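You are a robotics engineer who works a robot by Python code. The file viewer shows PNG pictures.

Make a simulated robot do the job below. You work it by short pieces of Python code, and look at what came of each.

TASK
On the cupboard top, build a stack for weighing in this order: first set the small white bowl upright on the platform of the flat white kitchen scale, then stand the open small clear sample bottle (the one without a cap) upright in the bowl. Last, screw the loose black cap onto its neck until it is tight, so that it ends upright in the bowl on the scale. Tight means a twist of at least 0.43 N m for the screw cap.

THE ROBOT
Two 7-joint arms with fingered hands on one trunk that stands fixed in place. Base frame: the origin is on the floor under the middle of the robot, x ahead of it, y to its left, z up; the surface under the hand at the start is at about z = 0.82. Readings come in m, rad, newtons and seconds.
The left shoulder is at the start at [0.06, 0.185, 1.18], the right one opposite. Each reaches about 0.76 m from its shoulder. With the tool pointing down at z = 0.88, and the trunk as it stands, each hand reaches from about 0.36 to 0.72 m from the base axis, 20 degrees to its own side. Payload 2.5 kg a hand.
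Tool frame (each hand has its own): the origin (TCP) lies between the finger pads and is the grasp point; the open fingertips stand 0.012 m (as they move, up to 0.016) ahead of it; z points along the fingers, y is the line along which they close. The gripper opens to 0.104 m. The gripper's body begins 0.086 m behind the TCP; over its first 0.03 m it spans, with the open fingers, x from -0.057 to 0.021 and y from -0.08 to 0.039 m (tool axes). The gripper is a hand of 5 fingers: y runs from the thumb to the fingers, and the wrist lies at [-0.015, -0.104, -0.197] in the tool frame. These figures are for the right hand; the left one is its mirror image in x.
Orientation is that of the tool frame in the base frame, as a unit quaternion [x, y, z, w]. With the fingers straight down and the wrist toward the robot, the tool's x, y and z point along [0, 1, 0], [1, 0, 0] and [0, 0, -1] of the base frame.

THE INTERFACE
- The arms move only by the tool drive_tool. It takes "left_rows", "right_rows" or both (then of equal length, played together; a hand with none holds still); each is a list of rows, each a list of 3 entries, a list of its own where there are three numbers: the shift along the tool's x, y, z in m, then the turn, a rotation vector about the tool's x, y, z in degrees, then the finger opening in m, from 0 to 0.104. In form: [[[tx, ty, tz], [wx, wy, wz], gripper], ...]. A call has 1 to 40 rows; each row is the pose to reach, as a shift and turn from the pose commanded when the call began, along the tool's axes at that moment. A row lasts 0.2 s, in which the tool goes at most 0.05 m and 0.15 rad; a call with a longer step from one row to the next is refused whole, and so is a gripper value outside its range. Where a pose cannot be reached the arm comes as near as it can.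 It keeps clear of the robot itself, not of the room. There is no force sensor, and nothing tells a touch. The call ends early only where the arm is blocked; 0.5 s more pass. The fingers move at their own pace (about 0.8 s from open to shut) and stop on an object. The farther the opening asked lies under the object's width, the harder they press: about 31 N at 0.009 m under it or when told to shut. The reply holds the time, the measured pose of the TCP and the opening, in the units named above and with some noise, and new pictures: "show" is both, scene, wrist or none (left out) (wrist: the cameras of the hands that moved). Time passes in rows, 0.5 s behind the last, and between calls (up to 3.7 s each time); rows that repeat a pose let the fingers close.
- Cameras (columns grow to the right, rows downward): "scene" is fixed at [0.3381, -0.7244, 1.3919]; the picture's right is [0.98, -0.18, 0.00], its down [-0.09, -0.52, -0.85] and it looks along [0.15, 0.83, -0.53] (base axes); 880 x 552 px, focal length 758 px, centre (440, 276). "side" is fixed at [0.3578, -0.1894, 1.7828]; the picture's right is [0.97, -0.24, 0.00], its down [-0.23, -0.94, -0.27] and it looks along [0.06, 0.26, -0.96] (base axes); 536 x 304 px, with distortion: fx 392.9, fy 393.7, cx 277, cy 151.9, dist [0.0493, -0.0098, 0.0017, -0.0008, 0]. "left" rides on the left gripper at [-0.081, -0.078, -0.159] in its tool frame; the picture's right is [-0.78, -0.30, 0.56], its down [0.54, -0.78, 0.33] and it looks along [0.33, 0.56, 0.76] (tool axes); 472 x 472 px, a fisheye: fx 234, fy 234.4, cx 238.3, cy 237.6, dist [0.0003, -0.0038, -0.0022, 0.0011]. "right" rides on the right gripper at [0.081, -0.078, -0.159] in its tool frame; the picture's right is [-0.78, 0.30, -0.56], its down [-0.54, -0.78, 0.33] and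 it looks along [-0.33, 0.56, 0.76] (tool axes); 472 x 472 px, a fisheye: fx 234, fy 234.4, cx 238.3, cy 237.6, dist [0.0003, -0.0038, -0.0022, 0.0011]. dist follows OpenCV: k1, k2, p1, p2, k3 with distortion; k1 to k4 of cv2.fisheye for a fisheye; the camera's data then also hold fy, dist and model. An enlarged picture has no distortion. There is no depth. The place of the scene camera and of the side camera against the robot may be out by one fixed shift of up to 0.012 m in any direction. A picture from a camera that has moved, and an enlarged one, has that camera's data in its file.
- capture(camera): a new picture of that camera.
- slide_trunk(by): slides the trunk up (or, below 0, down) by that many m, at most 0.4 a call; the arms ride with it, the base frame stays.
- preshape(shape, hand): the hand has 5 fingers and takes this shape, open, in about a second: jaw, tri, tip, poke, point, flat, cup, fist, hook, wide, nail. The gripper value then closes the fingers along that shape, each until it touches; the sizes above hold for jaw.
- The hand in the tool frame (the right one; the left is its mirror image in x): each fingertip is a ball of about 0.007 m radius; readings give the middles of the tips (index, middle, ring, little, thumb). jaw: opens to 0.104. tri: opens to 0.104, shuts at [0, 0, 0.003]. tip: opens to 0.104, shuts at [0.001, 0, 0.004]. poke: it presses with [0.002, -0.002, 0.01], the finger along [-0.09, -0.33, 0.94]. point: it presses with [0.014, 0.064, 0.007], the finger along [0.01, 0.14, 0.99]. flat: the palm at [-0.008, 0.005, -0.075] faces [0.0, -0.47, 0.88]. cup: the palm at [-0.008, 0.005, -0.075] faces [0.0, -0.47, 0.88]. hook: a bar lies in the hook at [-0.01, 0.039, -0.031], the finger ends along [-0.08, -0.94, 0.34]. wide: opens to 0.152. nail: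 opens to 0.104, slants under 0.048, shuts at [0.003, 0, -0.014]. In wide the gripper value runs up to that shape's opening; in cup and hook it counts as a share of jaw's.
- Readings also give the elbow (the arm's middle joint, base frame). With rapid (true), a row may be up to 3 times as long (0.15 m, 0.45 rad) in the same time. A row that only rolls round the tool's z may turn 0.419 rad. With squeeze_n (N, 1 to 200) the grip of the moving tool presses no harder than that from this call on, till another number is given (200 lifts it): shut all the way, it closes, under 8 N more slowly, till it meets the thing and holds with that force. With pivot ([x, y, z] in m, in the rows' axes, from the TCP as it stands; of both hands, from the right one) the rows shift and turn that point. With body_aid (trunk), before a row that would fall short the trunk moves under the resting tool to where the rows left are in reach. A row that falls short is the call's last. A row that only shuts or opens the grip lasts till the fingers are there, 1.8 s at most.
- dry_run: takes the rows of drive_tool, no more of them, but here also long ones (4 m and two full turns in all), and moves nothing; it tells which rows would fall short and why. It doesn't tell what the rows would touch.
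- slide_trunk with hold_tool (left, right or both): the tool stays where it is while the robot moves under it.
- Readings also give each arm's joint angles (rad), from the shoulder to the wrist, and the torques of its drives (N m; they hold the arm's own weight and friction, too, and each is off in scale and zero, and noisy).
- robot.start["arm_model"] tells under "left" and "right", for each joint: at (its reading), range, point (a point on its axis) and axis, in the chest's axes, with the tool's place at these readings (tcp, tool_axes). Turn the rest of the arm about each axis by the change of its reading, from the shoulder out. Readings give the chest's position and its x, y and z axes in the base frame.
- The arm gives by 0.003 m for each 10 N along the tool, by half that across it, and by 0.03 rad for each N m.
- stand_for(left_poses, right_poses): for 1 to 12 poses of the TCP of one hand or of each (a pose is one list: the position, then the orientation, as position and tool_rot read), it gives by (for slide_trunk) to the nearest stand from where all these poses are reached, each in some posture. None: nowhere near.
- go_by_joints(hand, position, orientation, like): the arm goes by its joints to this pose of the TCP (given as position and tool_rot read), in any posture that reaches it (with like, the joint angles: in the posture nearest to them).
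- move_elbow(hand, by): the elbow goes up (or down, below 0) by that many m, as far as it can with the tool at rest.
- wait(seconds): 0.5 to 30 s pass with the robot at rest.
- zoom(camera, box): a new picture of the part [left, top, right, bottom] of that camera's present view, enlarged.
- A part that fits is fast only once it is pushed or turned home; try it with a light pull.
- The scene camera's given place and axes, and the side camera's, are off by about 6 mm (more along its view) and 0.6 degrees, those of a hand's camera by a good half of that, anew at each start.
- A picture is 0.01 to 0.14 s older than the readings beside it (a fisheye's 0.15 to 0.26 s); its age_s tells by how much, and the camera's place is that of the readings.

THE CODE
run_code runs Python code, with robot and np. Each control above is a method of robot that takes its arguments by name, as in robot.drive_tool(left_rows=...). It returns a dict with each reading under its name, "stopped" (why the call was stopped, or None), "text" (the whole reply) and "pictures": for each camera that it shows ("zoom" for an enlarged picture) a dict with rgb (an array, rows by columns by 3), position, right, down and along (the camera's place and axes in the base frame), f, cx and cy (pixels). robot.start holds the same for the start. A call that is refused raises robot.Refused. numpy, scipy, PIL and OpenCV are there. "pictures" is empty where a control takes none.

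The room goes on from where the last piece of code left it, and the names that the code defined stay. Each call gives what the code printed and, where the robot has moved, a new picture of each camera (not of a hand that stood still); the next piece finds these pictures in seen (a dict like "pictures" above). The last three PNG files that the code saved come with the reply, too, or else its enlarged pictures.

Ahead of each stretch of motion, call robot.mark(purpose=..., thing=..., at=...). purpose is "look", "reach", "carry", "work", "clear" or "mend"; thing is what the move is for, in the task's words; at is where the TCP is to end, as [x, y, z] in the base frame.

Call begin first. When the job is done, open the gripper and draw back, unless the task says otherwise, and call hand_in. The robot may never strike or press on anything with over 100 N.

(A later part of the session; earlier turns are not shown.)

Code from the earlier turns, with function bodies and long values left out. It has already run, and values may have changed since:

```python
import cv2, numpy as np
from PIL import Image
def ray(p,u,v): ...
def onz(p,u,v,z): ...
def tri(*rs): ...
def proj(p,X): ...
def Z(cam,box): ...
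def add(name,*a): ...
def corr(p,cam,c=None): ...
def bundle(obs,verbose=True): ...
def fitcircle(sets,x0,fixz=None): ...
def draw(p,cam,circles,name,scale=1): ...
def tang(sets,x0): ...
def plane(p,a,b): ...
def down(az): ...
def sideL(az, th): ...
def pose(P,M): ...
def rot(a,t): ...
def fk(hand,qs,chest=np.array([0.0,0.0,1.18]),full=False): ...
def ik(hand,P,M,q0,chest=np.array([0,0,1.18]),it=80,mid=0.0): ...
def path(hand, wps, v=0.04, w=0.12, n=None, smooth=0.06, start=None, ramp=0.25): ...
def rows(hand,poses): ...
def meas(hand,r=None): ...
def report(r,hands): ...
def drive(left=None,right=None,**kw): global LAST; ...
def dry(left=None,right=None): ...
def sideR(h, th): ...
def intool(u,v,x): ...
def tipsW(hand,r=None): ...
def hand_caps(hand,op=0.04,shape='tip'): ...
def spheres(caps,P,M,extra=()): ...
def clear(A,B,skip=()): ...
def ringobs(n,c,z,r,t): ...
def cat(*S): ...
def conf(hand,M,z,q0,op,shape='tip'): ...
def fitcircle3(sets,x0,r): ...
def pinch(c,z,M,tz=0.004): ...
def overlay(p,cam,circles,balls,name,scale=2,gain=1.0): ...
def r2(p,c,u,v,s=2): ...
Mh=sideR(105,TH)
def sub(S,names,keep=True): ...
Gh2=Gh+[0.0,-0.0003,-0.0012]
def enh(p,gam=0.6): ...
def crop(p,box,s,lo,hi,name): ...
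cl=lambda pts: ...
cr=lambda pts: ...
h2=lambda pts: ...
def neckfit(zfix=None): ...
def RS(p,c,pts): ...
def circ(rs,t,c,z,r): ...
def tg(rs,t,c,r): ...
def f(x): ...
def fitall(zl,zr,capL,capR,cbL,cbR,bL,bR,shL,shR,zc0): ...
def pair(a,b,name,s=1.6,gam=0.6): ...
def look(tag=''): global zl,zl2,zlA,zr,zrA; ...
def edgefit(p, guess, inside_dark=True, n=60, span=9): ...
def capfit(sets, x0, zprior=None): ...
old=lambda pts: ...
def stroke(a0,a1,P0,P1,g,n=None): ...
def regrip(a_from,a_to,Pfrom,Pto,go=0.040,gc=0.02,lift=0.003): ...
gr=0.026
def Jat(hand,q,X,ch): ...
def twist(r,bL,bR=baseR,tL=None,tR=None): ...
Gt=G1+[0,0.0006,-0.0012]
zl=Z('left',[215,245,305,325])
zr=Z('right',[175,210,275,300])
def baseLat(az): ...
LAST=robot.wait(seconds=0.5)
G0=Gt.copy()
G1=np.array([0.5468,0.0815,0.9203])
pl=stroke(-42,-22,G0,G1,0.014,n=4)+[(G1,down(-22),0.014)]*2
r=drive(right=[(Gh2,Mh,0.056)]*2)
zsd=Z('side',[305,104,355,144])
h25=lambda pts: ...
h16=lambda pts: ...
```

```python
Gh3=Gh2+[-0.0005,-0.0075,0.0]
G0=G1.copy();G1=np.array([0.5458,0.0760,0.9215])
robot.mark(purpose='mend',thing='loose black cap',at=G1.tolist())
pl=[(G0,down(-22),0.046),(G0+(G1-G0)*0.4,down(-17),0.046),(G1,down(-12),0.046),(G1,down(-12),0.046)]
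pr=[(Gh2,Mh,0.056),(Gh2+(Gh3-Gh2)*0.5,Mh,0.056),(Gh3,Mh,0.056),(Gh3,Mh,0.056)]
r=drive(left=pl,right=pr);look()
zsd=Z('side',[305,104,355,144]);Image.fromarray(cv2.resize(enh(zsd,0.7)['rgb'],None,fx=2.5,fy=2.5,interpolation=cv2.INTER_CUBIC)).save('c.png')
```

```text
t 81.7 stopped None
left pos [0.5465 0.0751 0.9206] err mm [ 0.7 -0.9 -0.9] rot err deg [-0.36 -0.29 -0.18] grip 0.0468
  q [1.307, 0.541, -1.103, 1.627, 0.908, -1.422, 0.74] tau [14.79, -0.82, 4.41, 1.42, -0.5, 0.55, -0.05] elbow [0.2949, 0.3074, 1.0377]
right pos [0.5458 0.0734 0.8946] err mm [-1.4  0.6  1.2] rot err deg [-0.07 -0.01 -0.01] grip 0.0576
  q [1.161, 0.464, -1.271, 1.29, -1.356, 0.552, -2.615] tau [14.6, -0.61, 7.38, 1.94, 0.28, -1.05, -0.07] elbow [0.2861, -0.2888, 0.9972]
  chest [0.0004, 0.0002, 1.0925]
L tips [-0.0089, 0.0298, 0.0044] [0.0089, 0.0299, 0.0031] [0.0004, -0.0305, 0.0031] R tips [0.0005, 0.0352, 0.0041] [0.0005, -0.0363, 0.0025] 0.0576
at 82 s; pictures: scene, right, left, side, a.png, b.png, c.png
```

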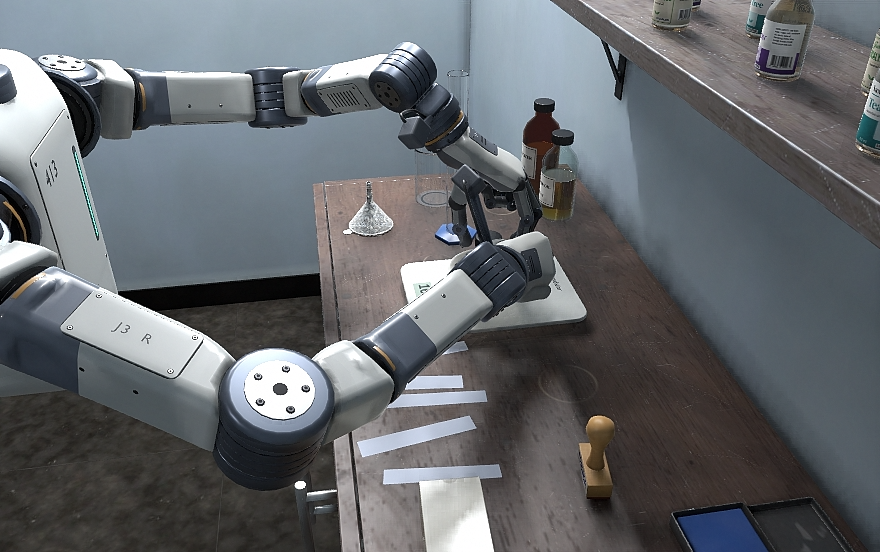

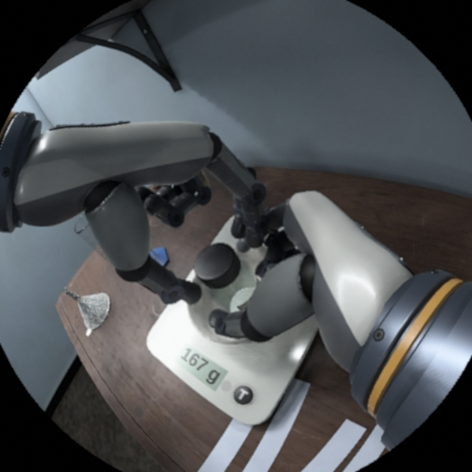

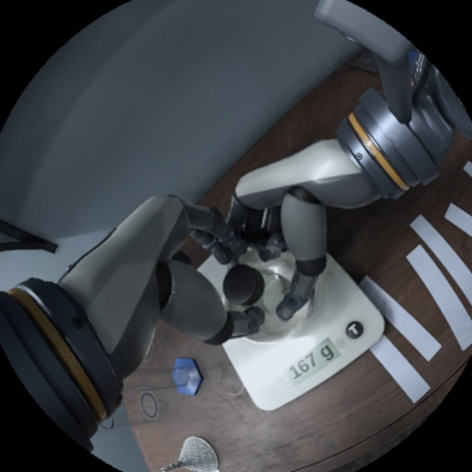

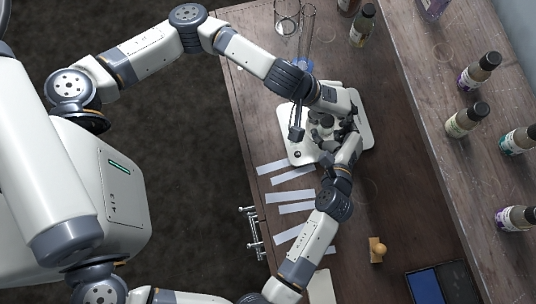

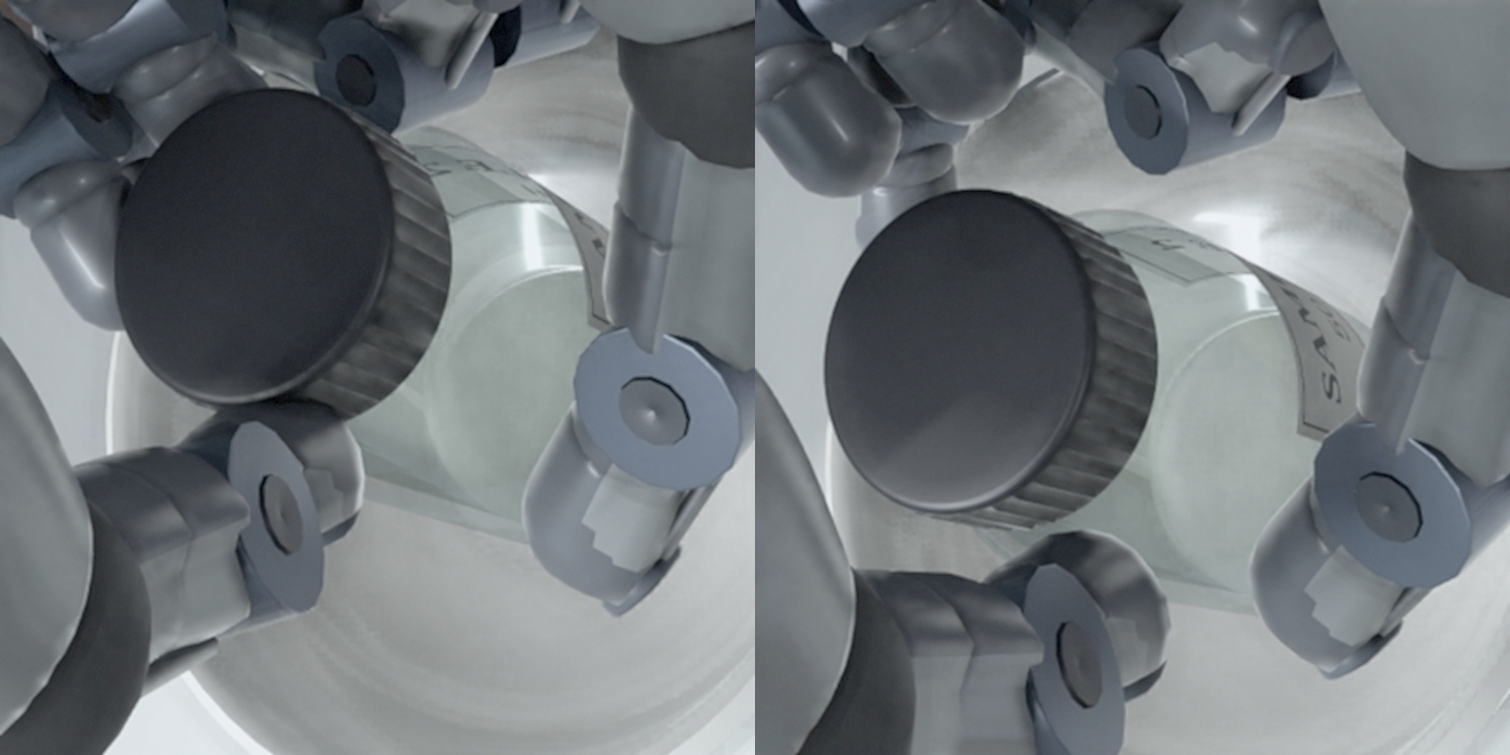

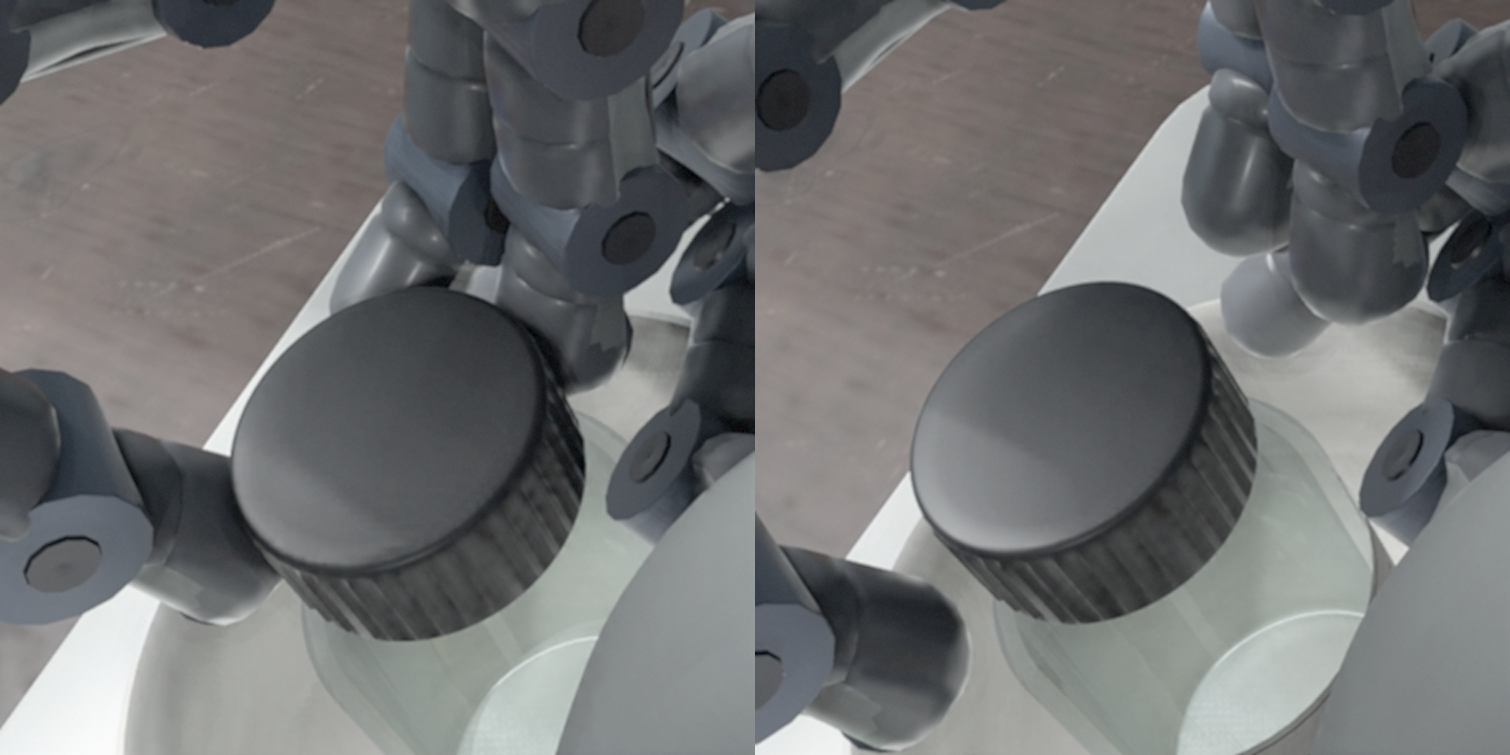

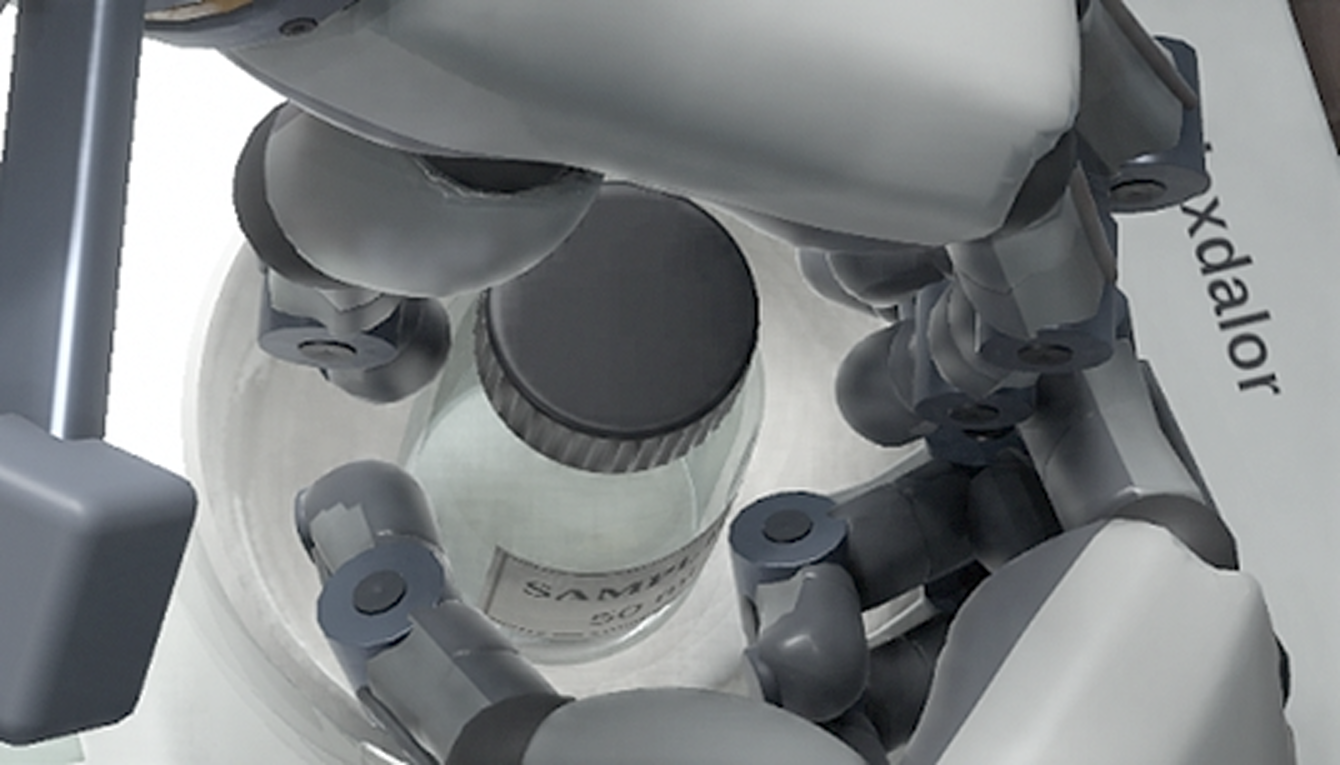

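```python
cS=fitcircle([('side',zsd,h25([(488,305),(620,181),(715,213),(758,305),(720,402),(620,440),(527,402)]))],[0.545,0.075,0.925,0.016],fixz=0.9253);print('side',cS)
cL=fitcircle([('left',zl,h16([(825,360),(848,278),(905,212),(975,189),(1048,210),(1097,325),(1072,418),(1010,487),(940,511),(870,485),(835,425)]))],[0.545,0.075,0.925,0.016],fixz=0.9253);print('left',cL)
cR=fitcircle([('right',zr,h16([(911,458),(940,378),(1015,308),(1110,281),(1185,308),(1212,375),(1175,465),(1095,535),(1010,556),(938,525)]))],[0.545,0.075,0.925,0.016],fixz=0.9253);print('right',cR)
PL,ML=meas('left');PR,MR=meas('right')
print('cap in left tool (left cam)',(ML.T@(np.r_[cL[0][:2],0.9253]-PL)).round(4),' (side)',(ML.T@(np.r_[cS[0][:2],0.9253]-PL)).round(4))
T=tipsW('right');print('right tips mid',((T[0]+T[4])/2).round(4))
print('right thumb tip by side',onz(corr(zsd,'side'),368/2.5,525/2.5,0.894).round(4),T[4].round(4))
TL=tipsW('left');print('left index by side',onz(corr(zsd,'side'),893/2.5,388/2.5,0.917).round(4),TL[0].round(4),'thumb',onz(corr(zsd,'side'),385/2.5,340/2.5,0.917).round(4),TL[4].round(4))
print('rim',[ (onz(corr(zsd,'side'),u,v,0.8807)).round(4) for u,v in h25([(182,420)])])
```

```text
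side (array([0.5423, 0.076 , 0.9333, 0.0165]), np.float64(0.00023))
left (array([0.5406, 0.075 , 0.925 , 0.0163]), np.float64(0.00021))
right (array([0.5439, 0.0757, 2.0013, 0.0164]), np.float64(0.00012))
cap in left tool (left cam) [-0.0014 -0.0057 -0.0047]  (side) [-0.     -0.0043 -0.0047]
right tips mid [0.5445 0.0762 0.8932]
right thumb tip by side [0.5108 0.0663 0.894 ] [0.5101 0.0663 0.8937]
left index by side [0.5732 0.0608 0.917 ] [0.5738 0.0601 0.9164] thumb [0.5151 0.0818 0.917 ] [0.5168 0.0819 0.9173]
rim [array([0.4941, 0.0895, 0.8807])]
at 82 s; pictures: none, as the robot has not moved
```

```python
Gh4=Gh3+[-0.0027,-0.0014,-0.0003]
G1=np.array([0.5416,0.0752,0.9222])
robot.mark(purpose='reach',thing='loose black cap',at=G1.tolist())
pl=[(G1,down(-11),0.040),(G1,down(-11),0.038),(G1,down(-11),0.016),(G1,down(-11),0.016),(G1,down(-11),0.016)]
pr=[(Gh4,Mh,0.052),(Gh4,Mh,0.048),(Gh4,Mh,0.026),(Gh4,Mh,0.026),(Gh4,Mh,0.026)]
r=drive(left=pl,right=pr,squeeze_n=12);look()
b11L=np.array(r['left_joint torques']);b11R=np.array(r['right_joint torques'])
zsd=Z('side',[305,104,355,144]);Image.fromarray(cv2.resize(enh(zsd,0.7)['rgb'],None,fx=2.5,fy=2.5,interpolation=cv2.INTER_CUBIC)).save('c.png')
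```

```text
t 83.8 stopped None
left pos [0.5411 0.0743 0.9233] err mm [-0.5 -0.9  1.1] rot err deg [-0.12 -0.4  -0.28] grip 0.0249
  q [1.306, 0.545, -1.103, 1.651, 0.897, -1.44, 0.771] tau [13.13, -0.66, 4.37, 1.74, -0.37, 0.33, 0.05] elbow [0.2949, 0.3095, 1.0361]
right pos [0.5433 0.0725 0.8935] err mm [-1.2  1.1  0.4] rot err deg [-0.07 -0.01 -0.01] grip 0.0376
  q [1.159, 0.48, -1.276, 1.314, -1.365, 0.545, -2.601] tau [15.27, -0.38, 8.11, 1.51, 0.23, -1.46, -0.04] elbow [0.2913, -0.291, 0.9995]
  chest [0.0004, 0.0002, 1.0925]
L tips [-0.0077, 0.0195, 0.0039] [0.0084, 0.019, 0.0036] [-0.0002, -0.0217, 0.0027] R tips [0.0013, 0.0242, 0.0039] [0.0, -0.0255, 0.0032] 0.0376
at 84 s; pictures: scene, right, left, side, a.png, b.png, c.png
```

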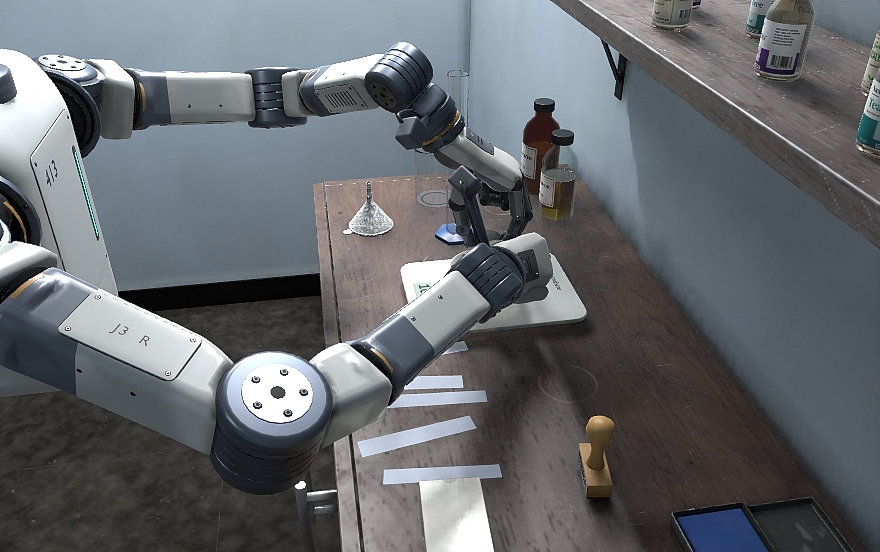

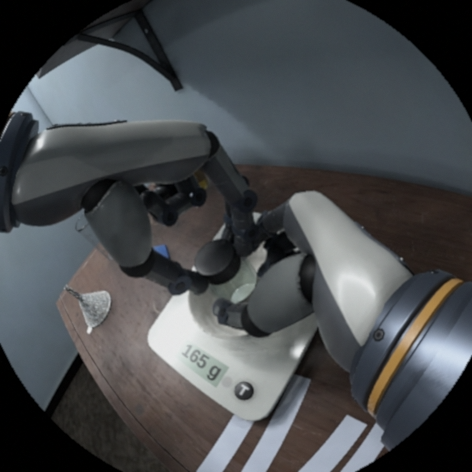

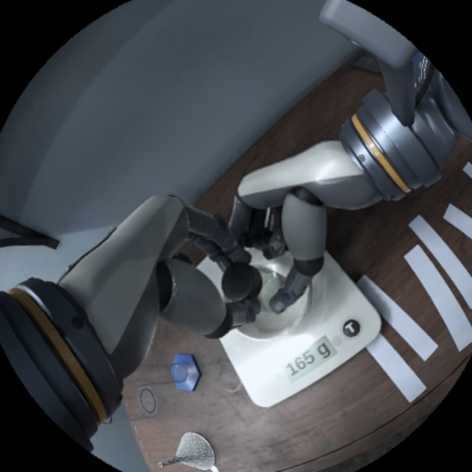

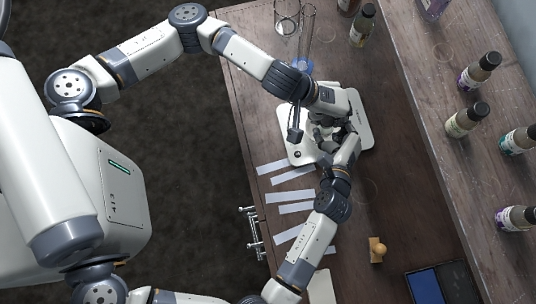

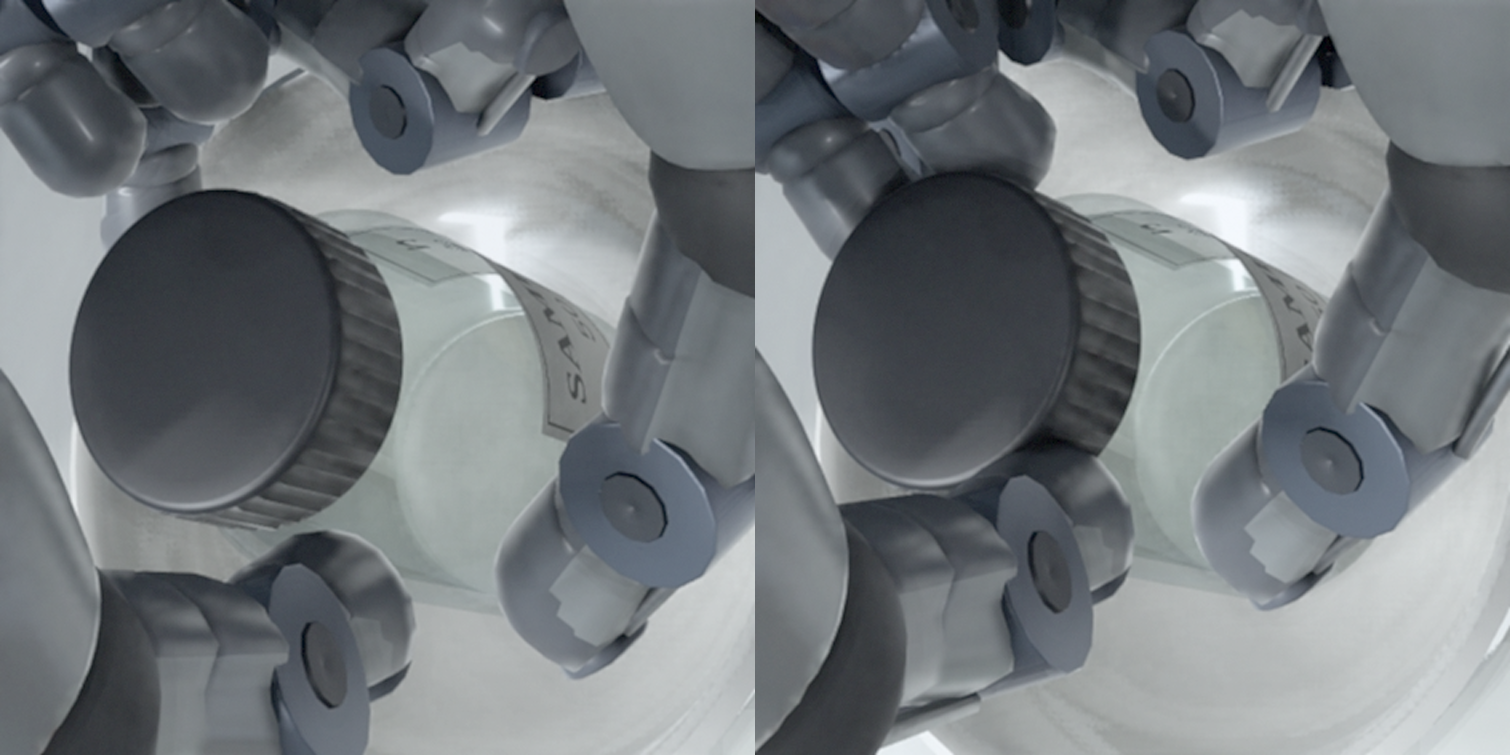

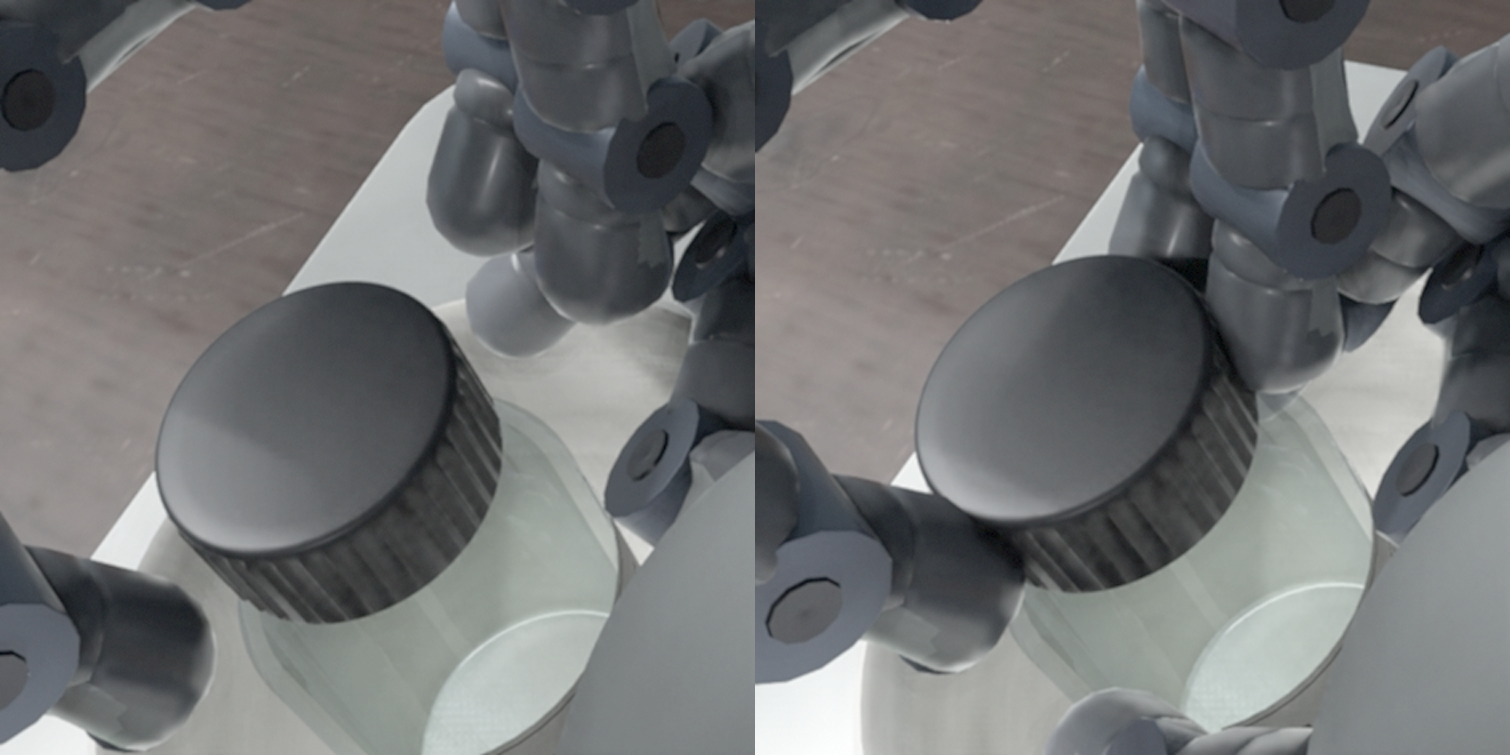

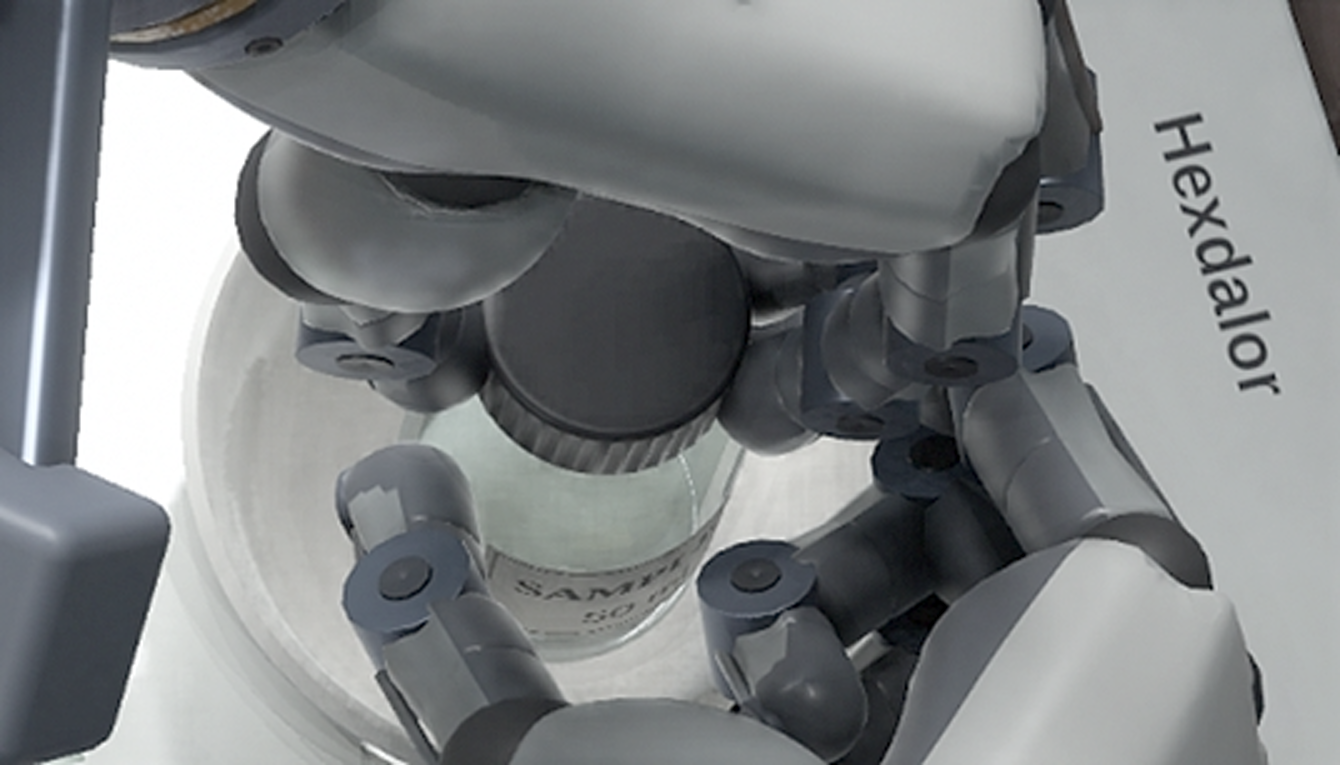

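```python
HIST=[]
def snap():
    global zsd
    zsd=Z('side',[305,104,355,144]);HIST.append(dict(t=LAST['time'],r=LAST,zl=zl,zr=zr,zsd=zsd))
    if len(HIST)>1:
        Image.fromarray(np.concatenate([cv2.resize(enh(x['zsd'],0.7)['rgb'][40:290,120:360],None,fx=3,fy=3,interpolation=cv2.INTER_CUBIC) for x in HIST[-2:]],1)).save('c.png')
snap()
Gt=G1+[0,0,-0.0025]
robot.mark(purpose='work',thing='loose black cap',at=Gt.tolist())
pl=[(G1+[0,0,-0.0012],down(-11),0.016),(Gt,down(-12),0.016)]+[(Gt,down(a),0.016) for a in (-15,-19.5,-24,-28.5,-33,-36)]
r=drive(left=pl,right=[(Gh4,Mh,gr)]*len(pl),squeeze_n=21);look();snap();twist(LAST,baseLat(-36))
```

```text
t 86.0 stopped None
left pos [0.5432 0.0748 0.9216] err mm [ 1.6 -0.4  1.9] rot err deg [-0.1  -0.31  0.77] grip 0.023
  q [1.285, 0.588, -1.045, 1.548, 1.161, -1.283, 0.232] tau [11.25, -0.71, 3.24, 1.97, 0.19, 0.31, -0.13] elbow [0.2859, 0.3211, 1.0365]
right pos [0.5434 0.071  0.893 ] err mm [-1.1 -0.4 -0.1] rot err deg [-0.14 -0.   -0.39] grip 0.0334
  q [1.159, 0.482, -1.283, 1.319, -1.375, 0.534, -2.585] tau [16.77, -1.11, 9.26, 3.15, 0.47, -1.78, -0.02] elbow [0.2913, -0.291, 0.9995]
  chest [0.0003, 0.0002, 1.0925]
L tips [-0.0095, 0.0184, 0.0038] [0.009, 0.0176, 0.0033] [-0.0057, -0.0204, 0.0036] R tips [0.0013, 0.0242, 0.0039] [0.0005, -0.0256, 0.0035] 0.0334
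L [-0.22 -0.45 -4.16 -0.16 -0.03 -0.32] sd [1.31 0.98 1.31 0.21 0.23 0.13]
R [-0.34  0.6   4.13 -0.06 -0.14 -0.09] sd [2.38 1.54 1.1  0.23 0.18 0.5 ]
both [-0.33 -0.5  -3.78 -0.1   0.02 -0.31] sd [0.79 0.82 1.01 0.18 0.08 0.11]
at 86 s; pictures: scene, right, left, side, a.png, b.png, c.png
```

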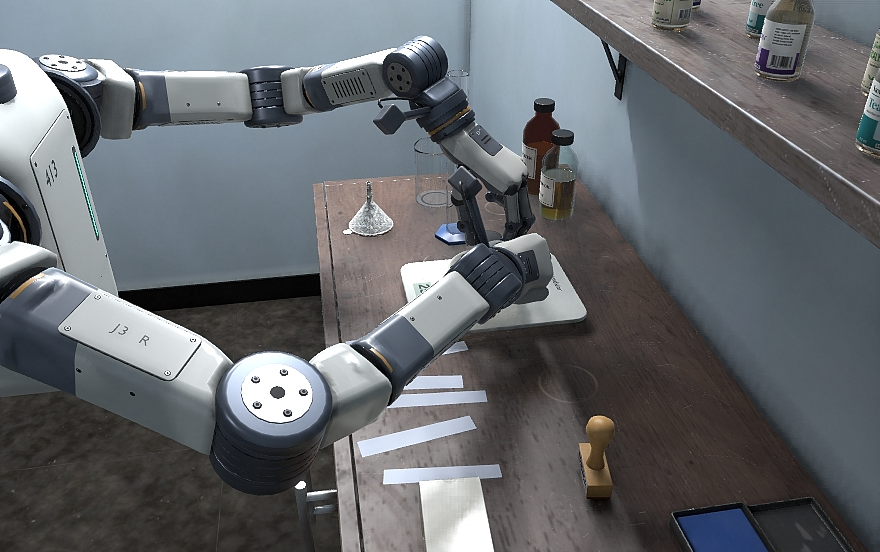

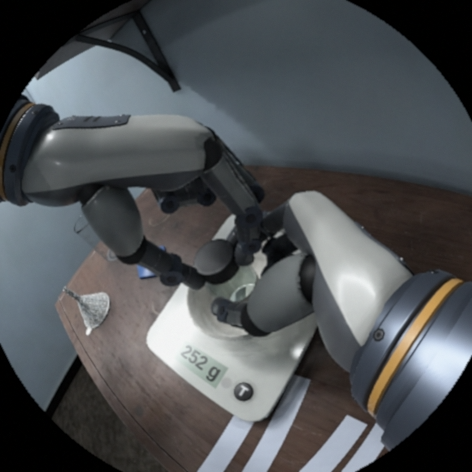

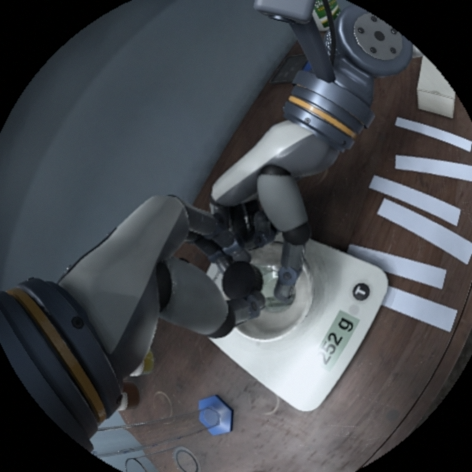

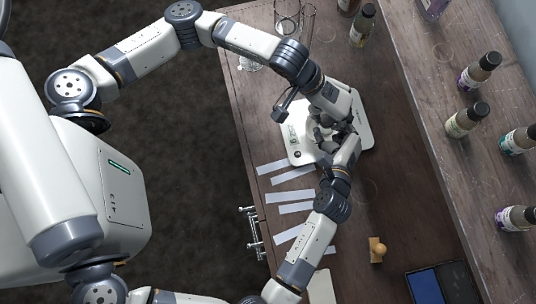

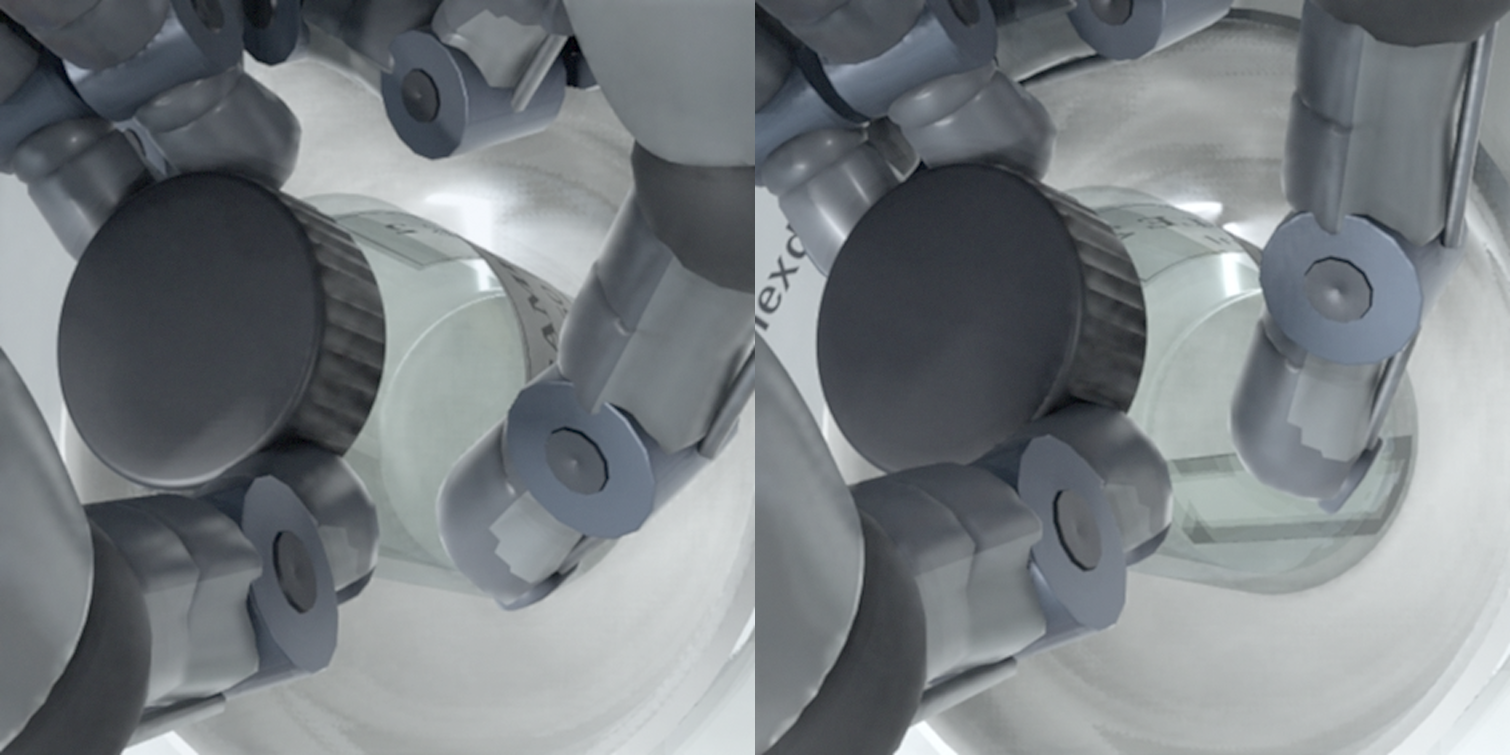

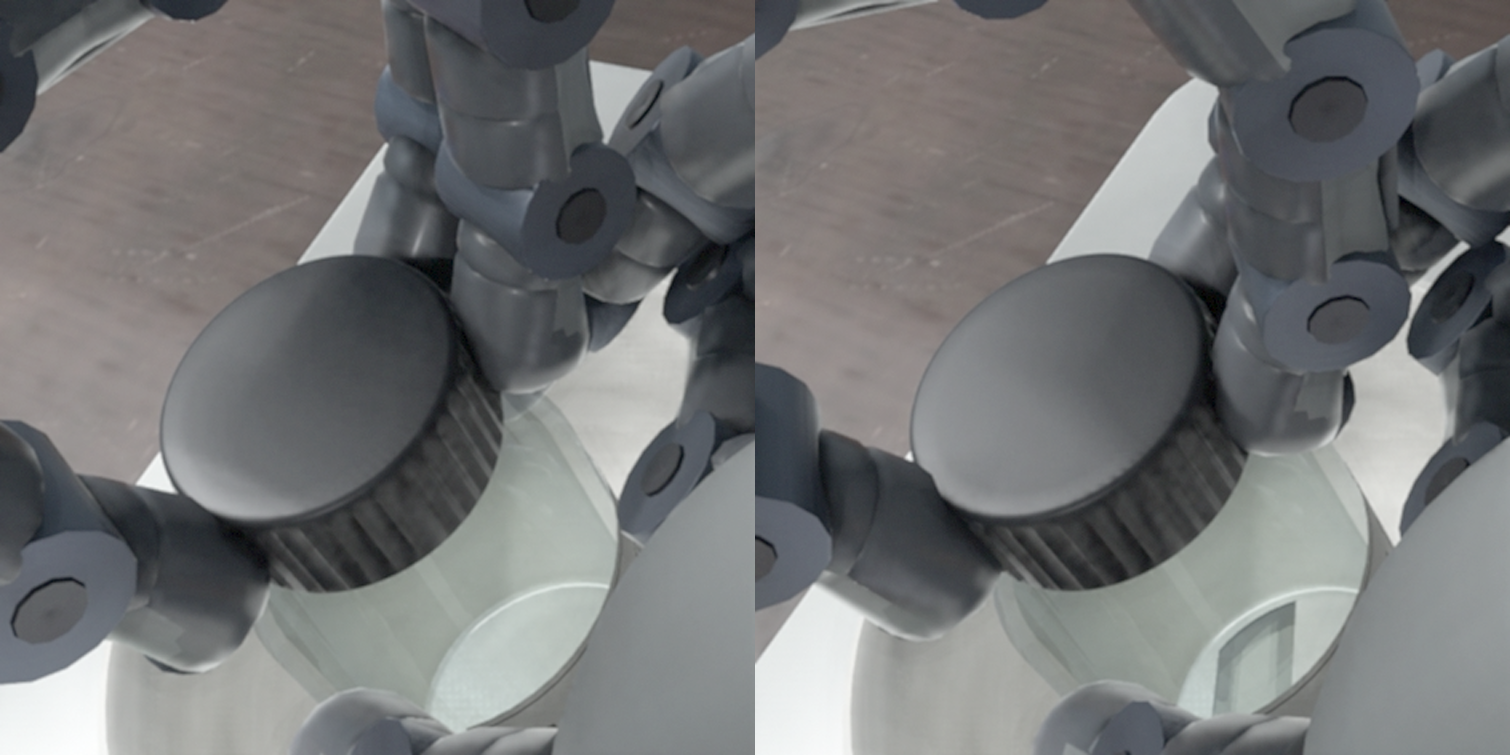

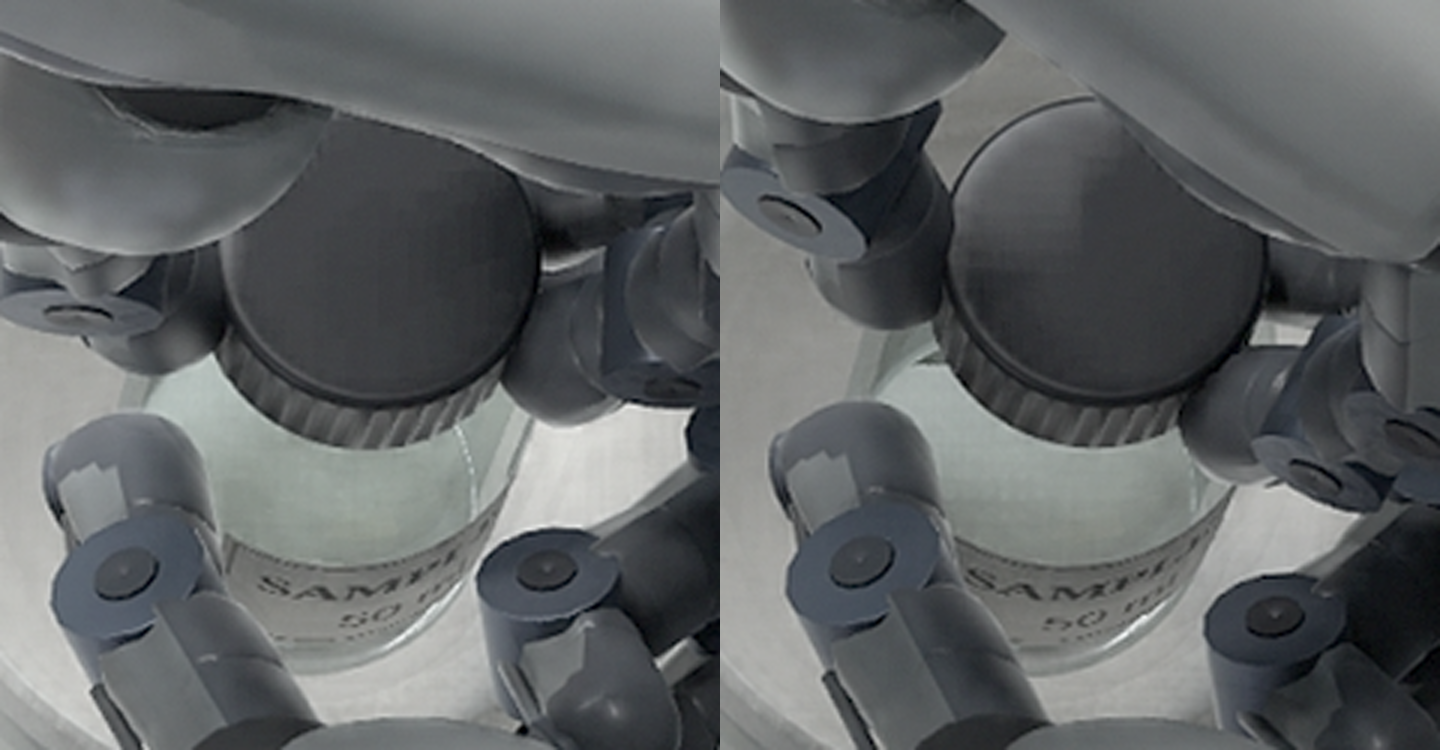

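```python
robot.mark(purpose='work',thing='black cap',at=[float(x) for x in Gt])
pl=[(Gt,down(a),0.016) for a in (-40.5,-45,-49.5)]
drive(left=pl); look(); snap(); twist(LAST,baseLat(-49.5))
print(LAST['left_joint torques'],LAST['right_joint torques'])
```

```text
t 87.1 stopped None
left pos [0.5435 0.0747 0.922 ] err mm [ 1.9 -0.5  2.3] rot err deg [-0.32 -0.12  0.61] grip 0.023
  q [1.285, 0.569, -1.011, 1.433, 1.332, -1.276, -0.108] tau [12.11, -1.12, 3.52, 1.64, 0.05, 0.38, -0.4] elbow [0.2887, 0.3188, 1.0363]
  chest [0.0003, 0.0002, 1.0925]
L tips [-0.0084, 0.0193, 0.0039] [0.01, 0.0184, 0.0042] [-0.0057, -0.0204, 0.0036] R tips [0.001, 0.024, 0.003] [0.003, -0.0256, 0.0027] 0.0332
L [ 1.64 -0.14 -3.82 -0.14  0.03 -0.58] sd [1.28 0.96 1.29 0.21 0.23 0.13]
R [-0.74 -0.97  4.01 -0.1   0.03  0.22] sd [2.37 1.55 1.1  0.23 0.18 0.49]
both [ 0.64  0.18 -3.29 -0.09 -0.09 -0.51] sd [0.75 0.81 1.01 0.18 0.08 0.1 ]
[12.11, -1.12, 3.52, 1.64, 0.05, 0.38, -0.4] [17.07, -0.83, 9.02, 2.88, 0.47, -1.33, -0.06]
at 87 s; pictures: scene, left, side, a.png, b.png, c.png
```

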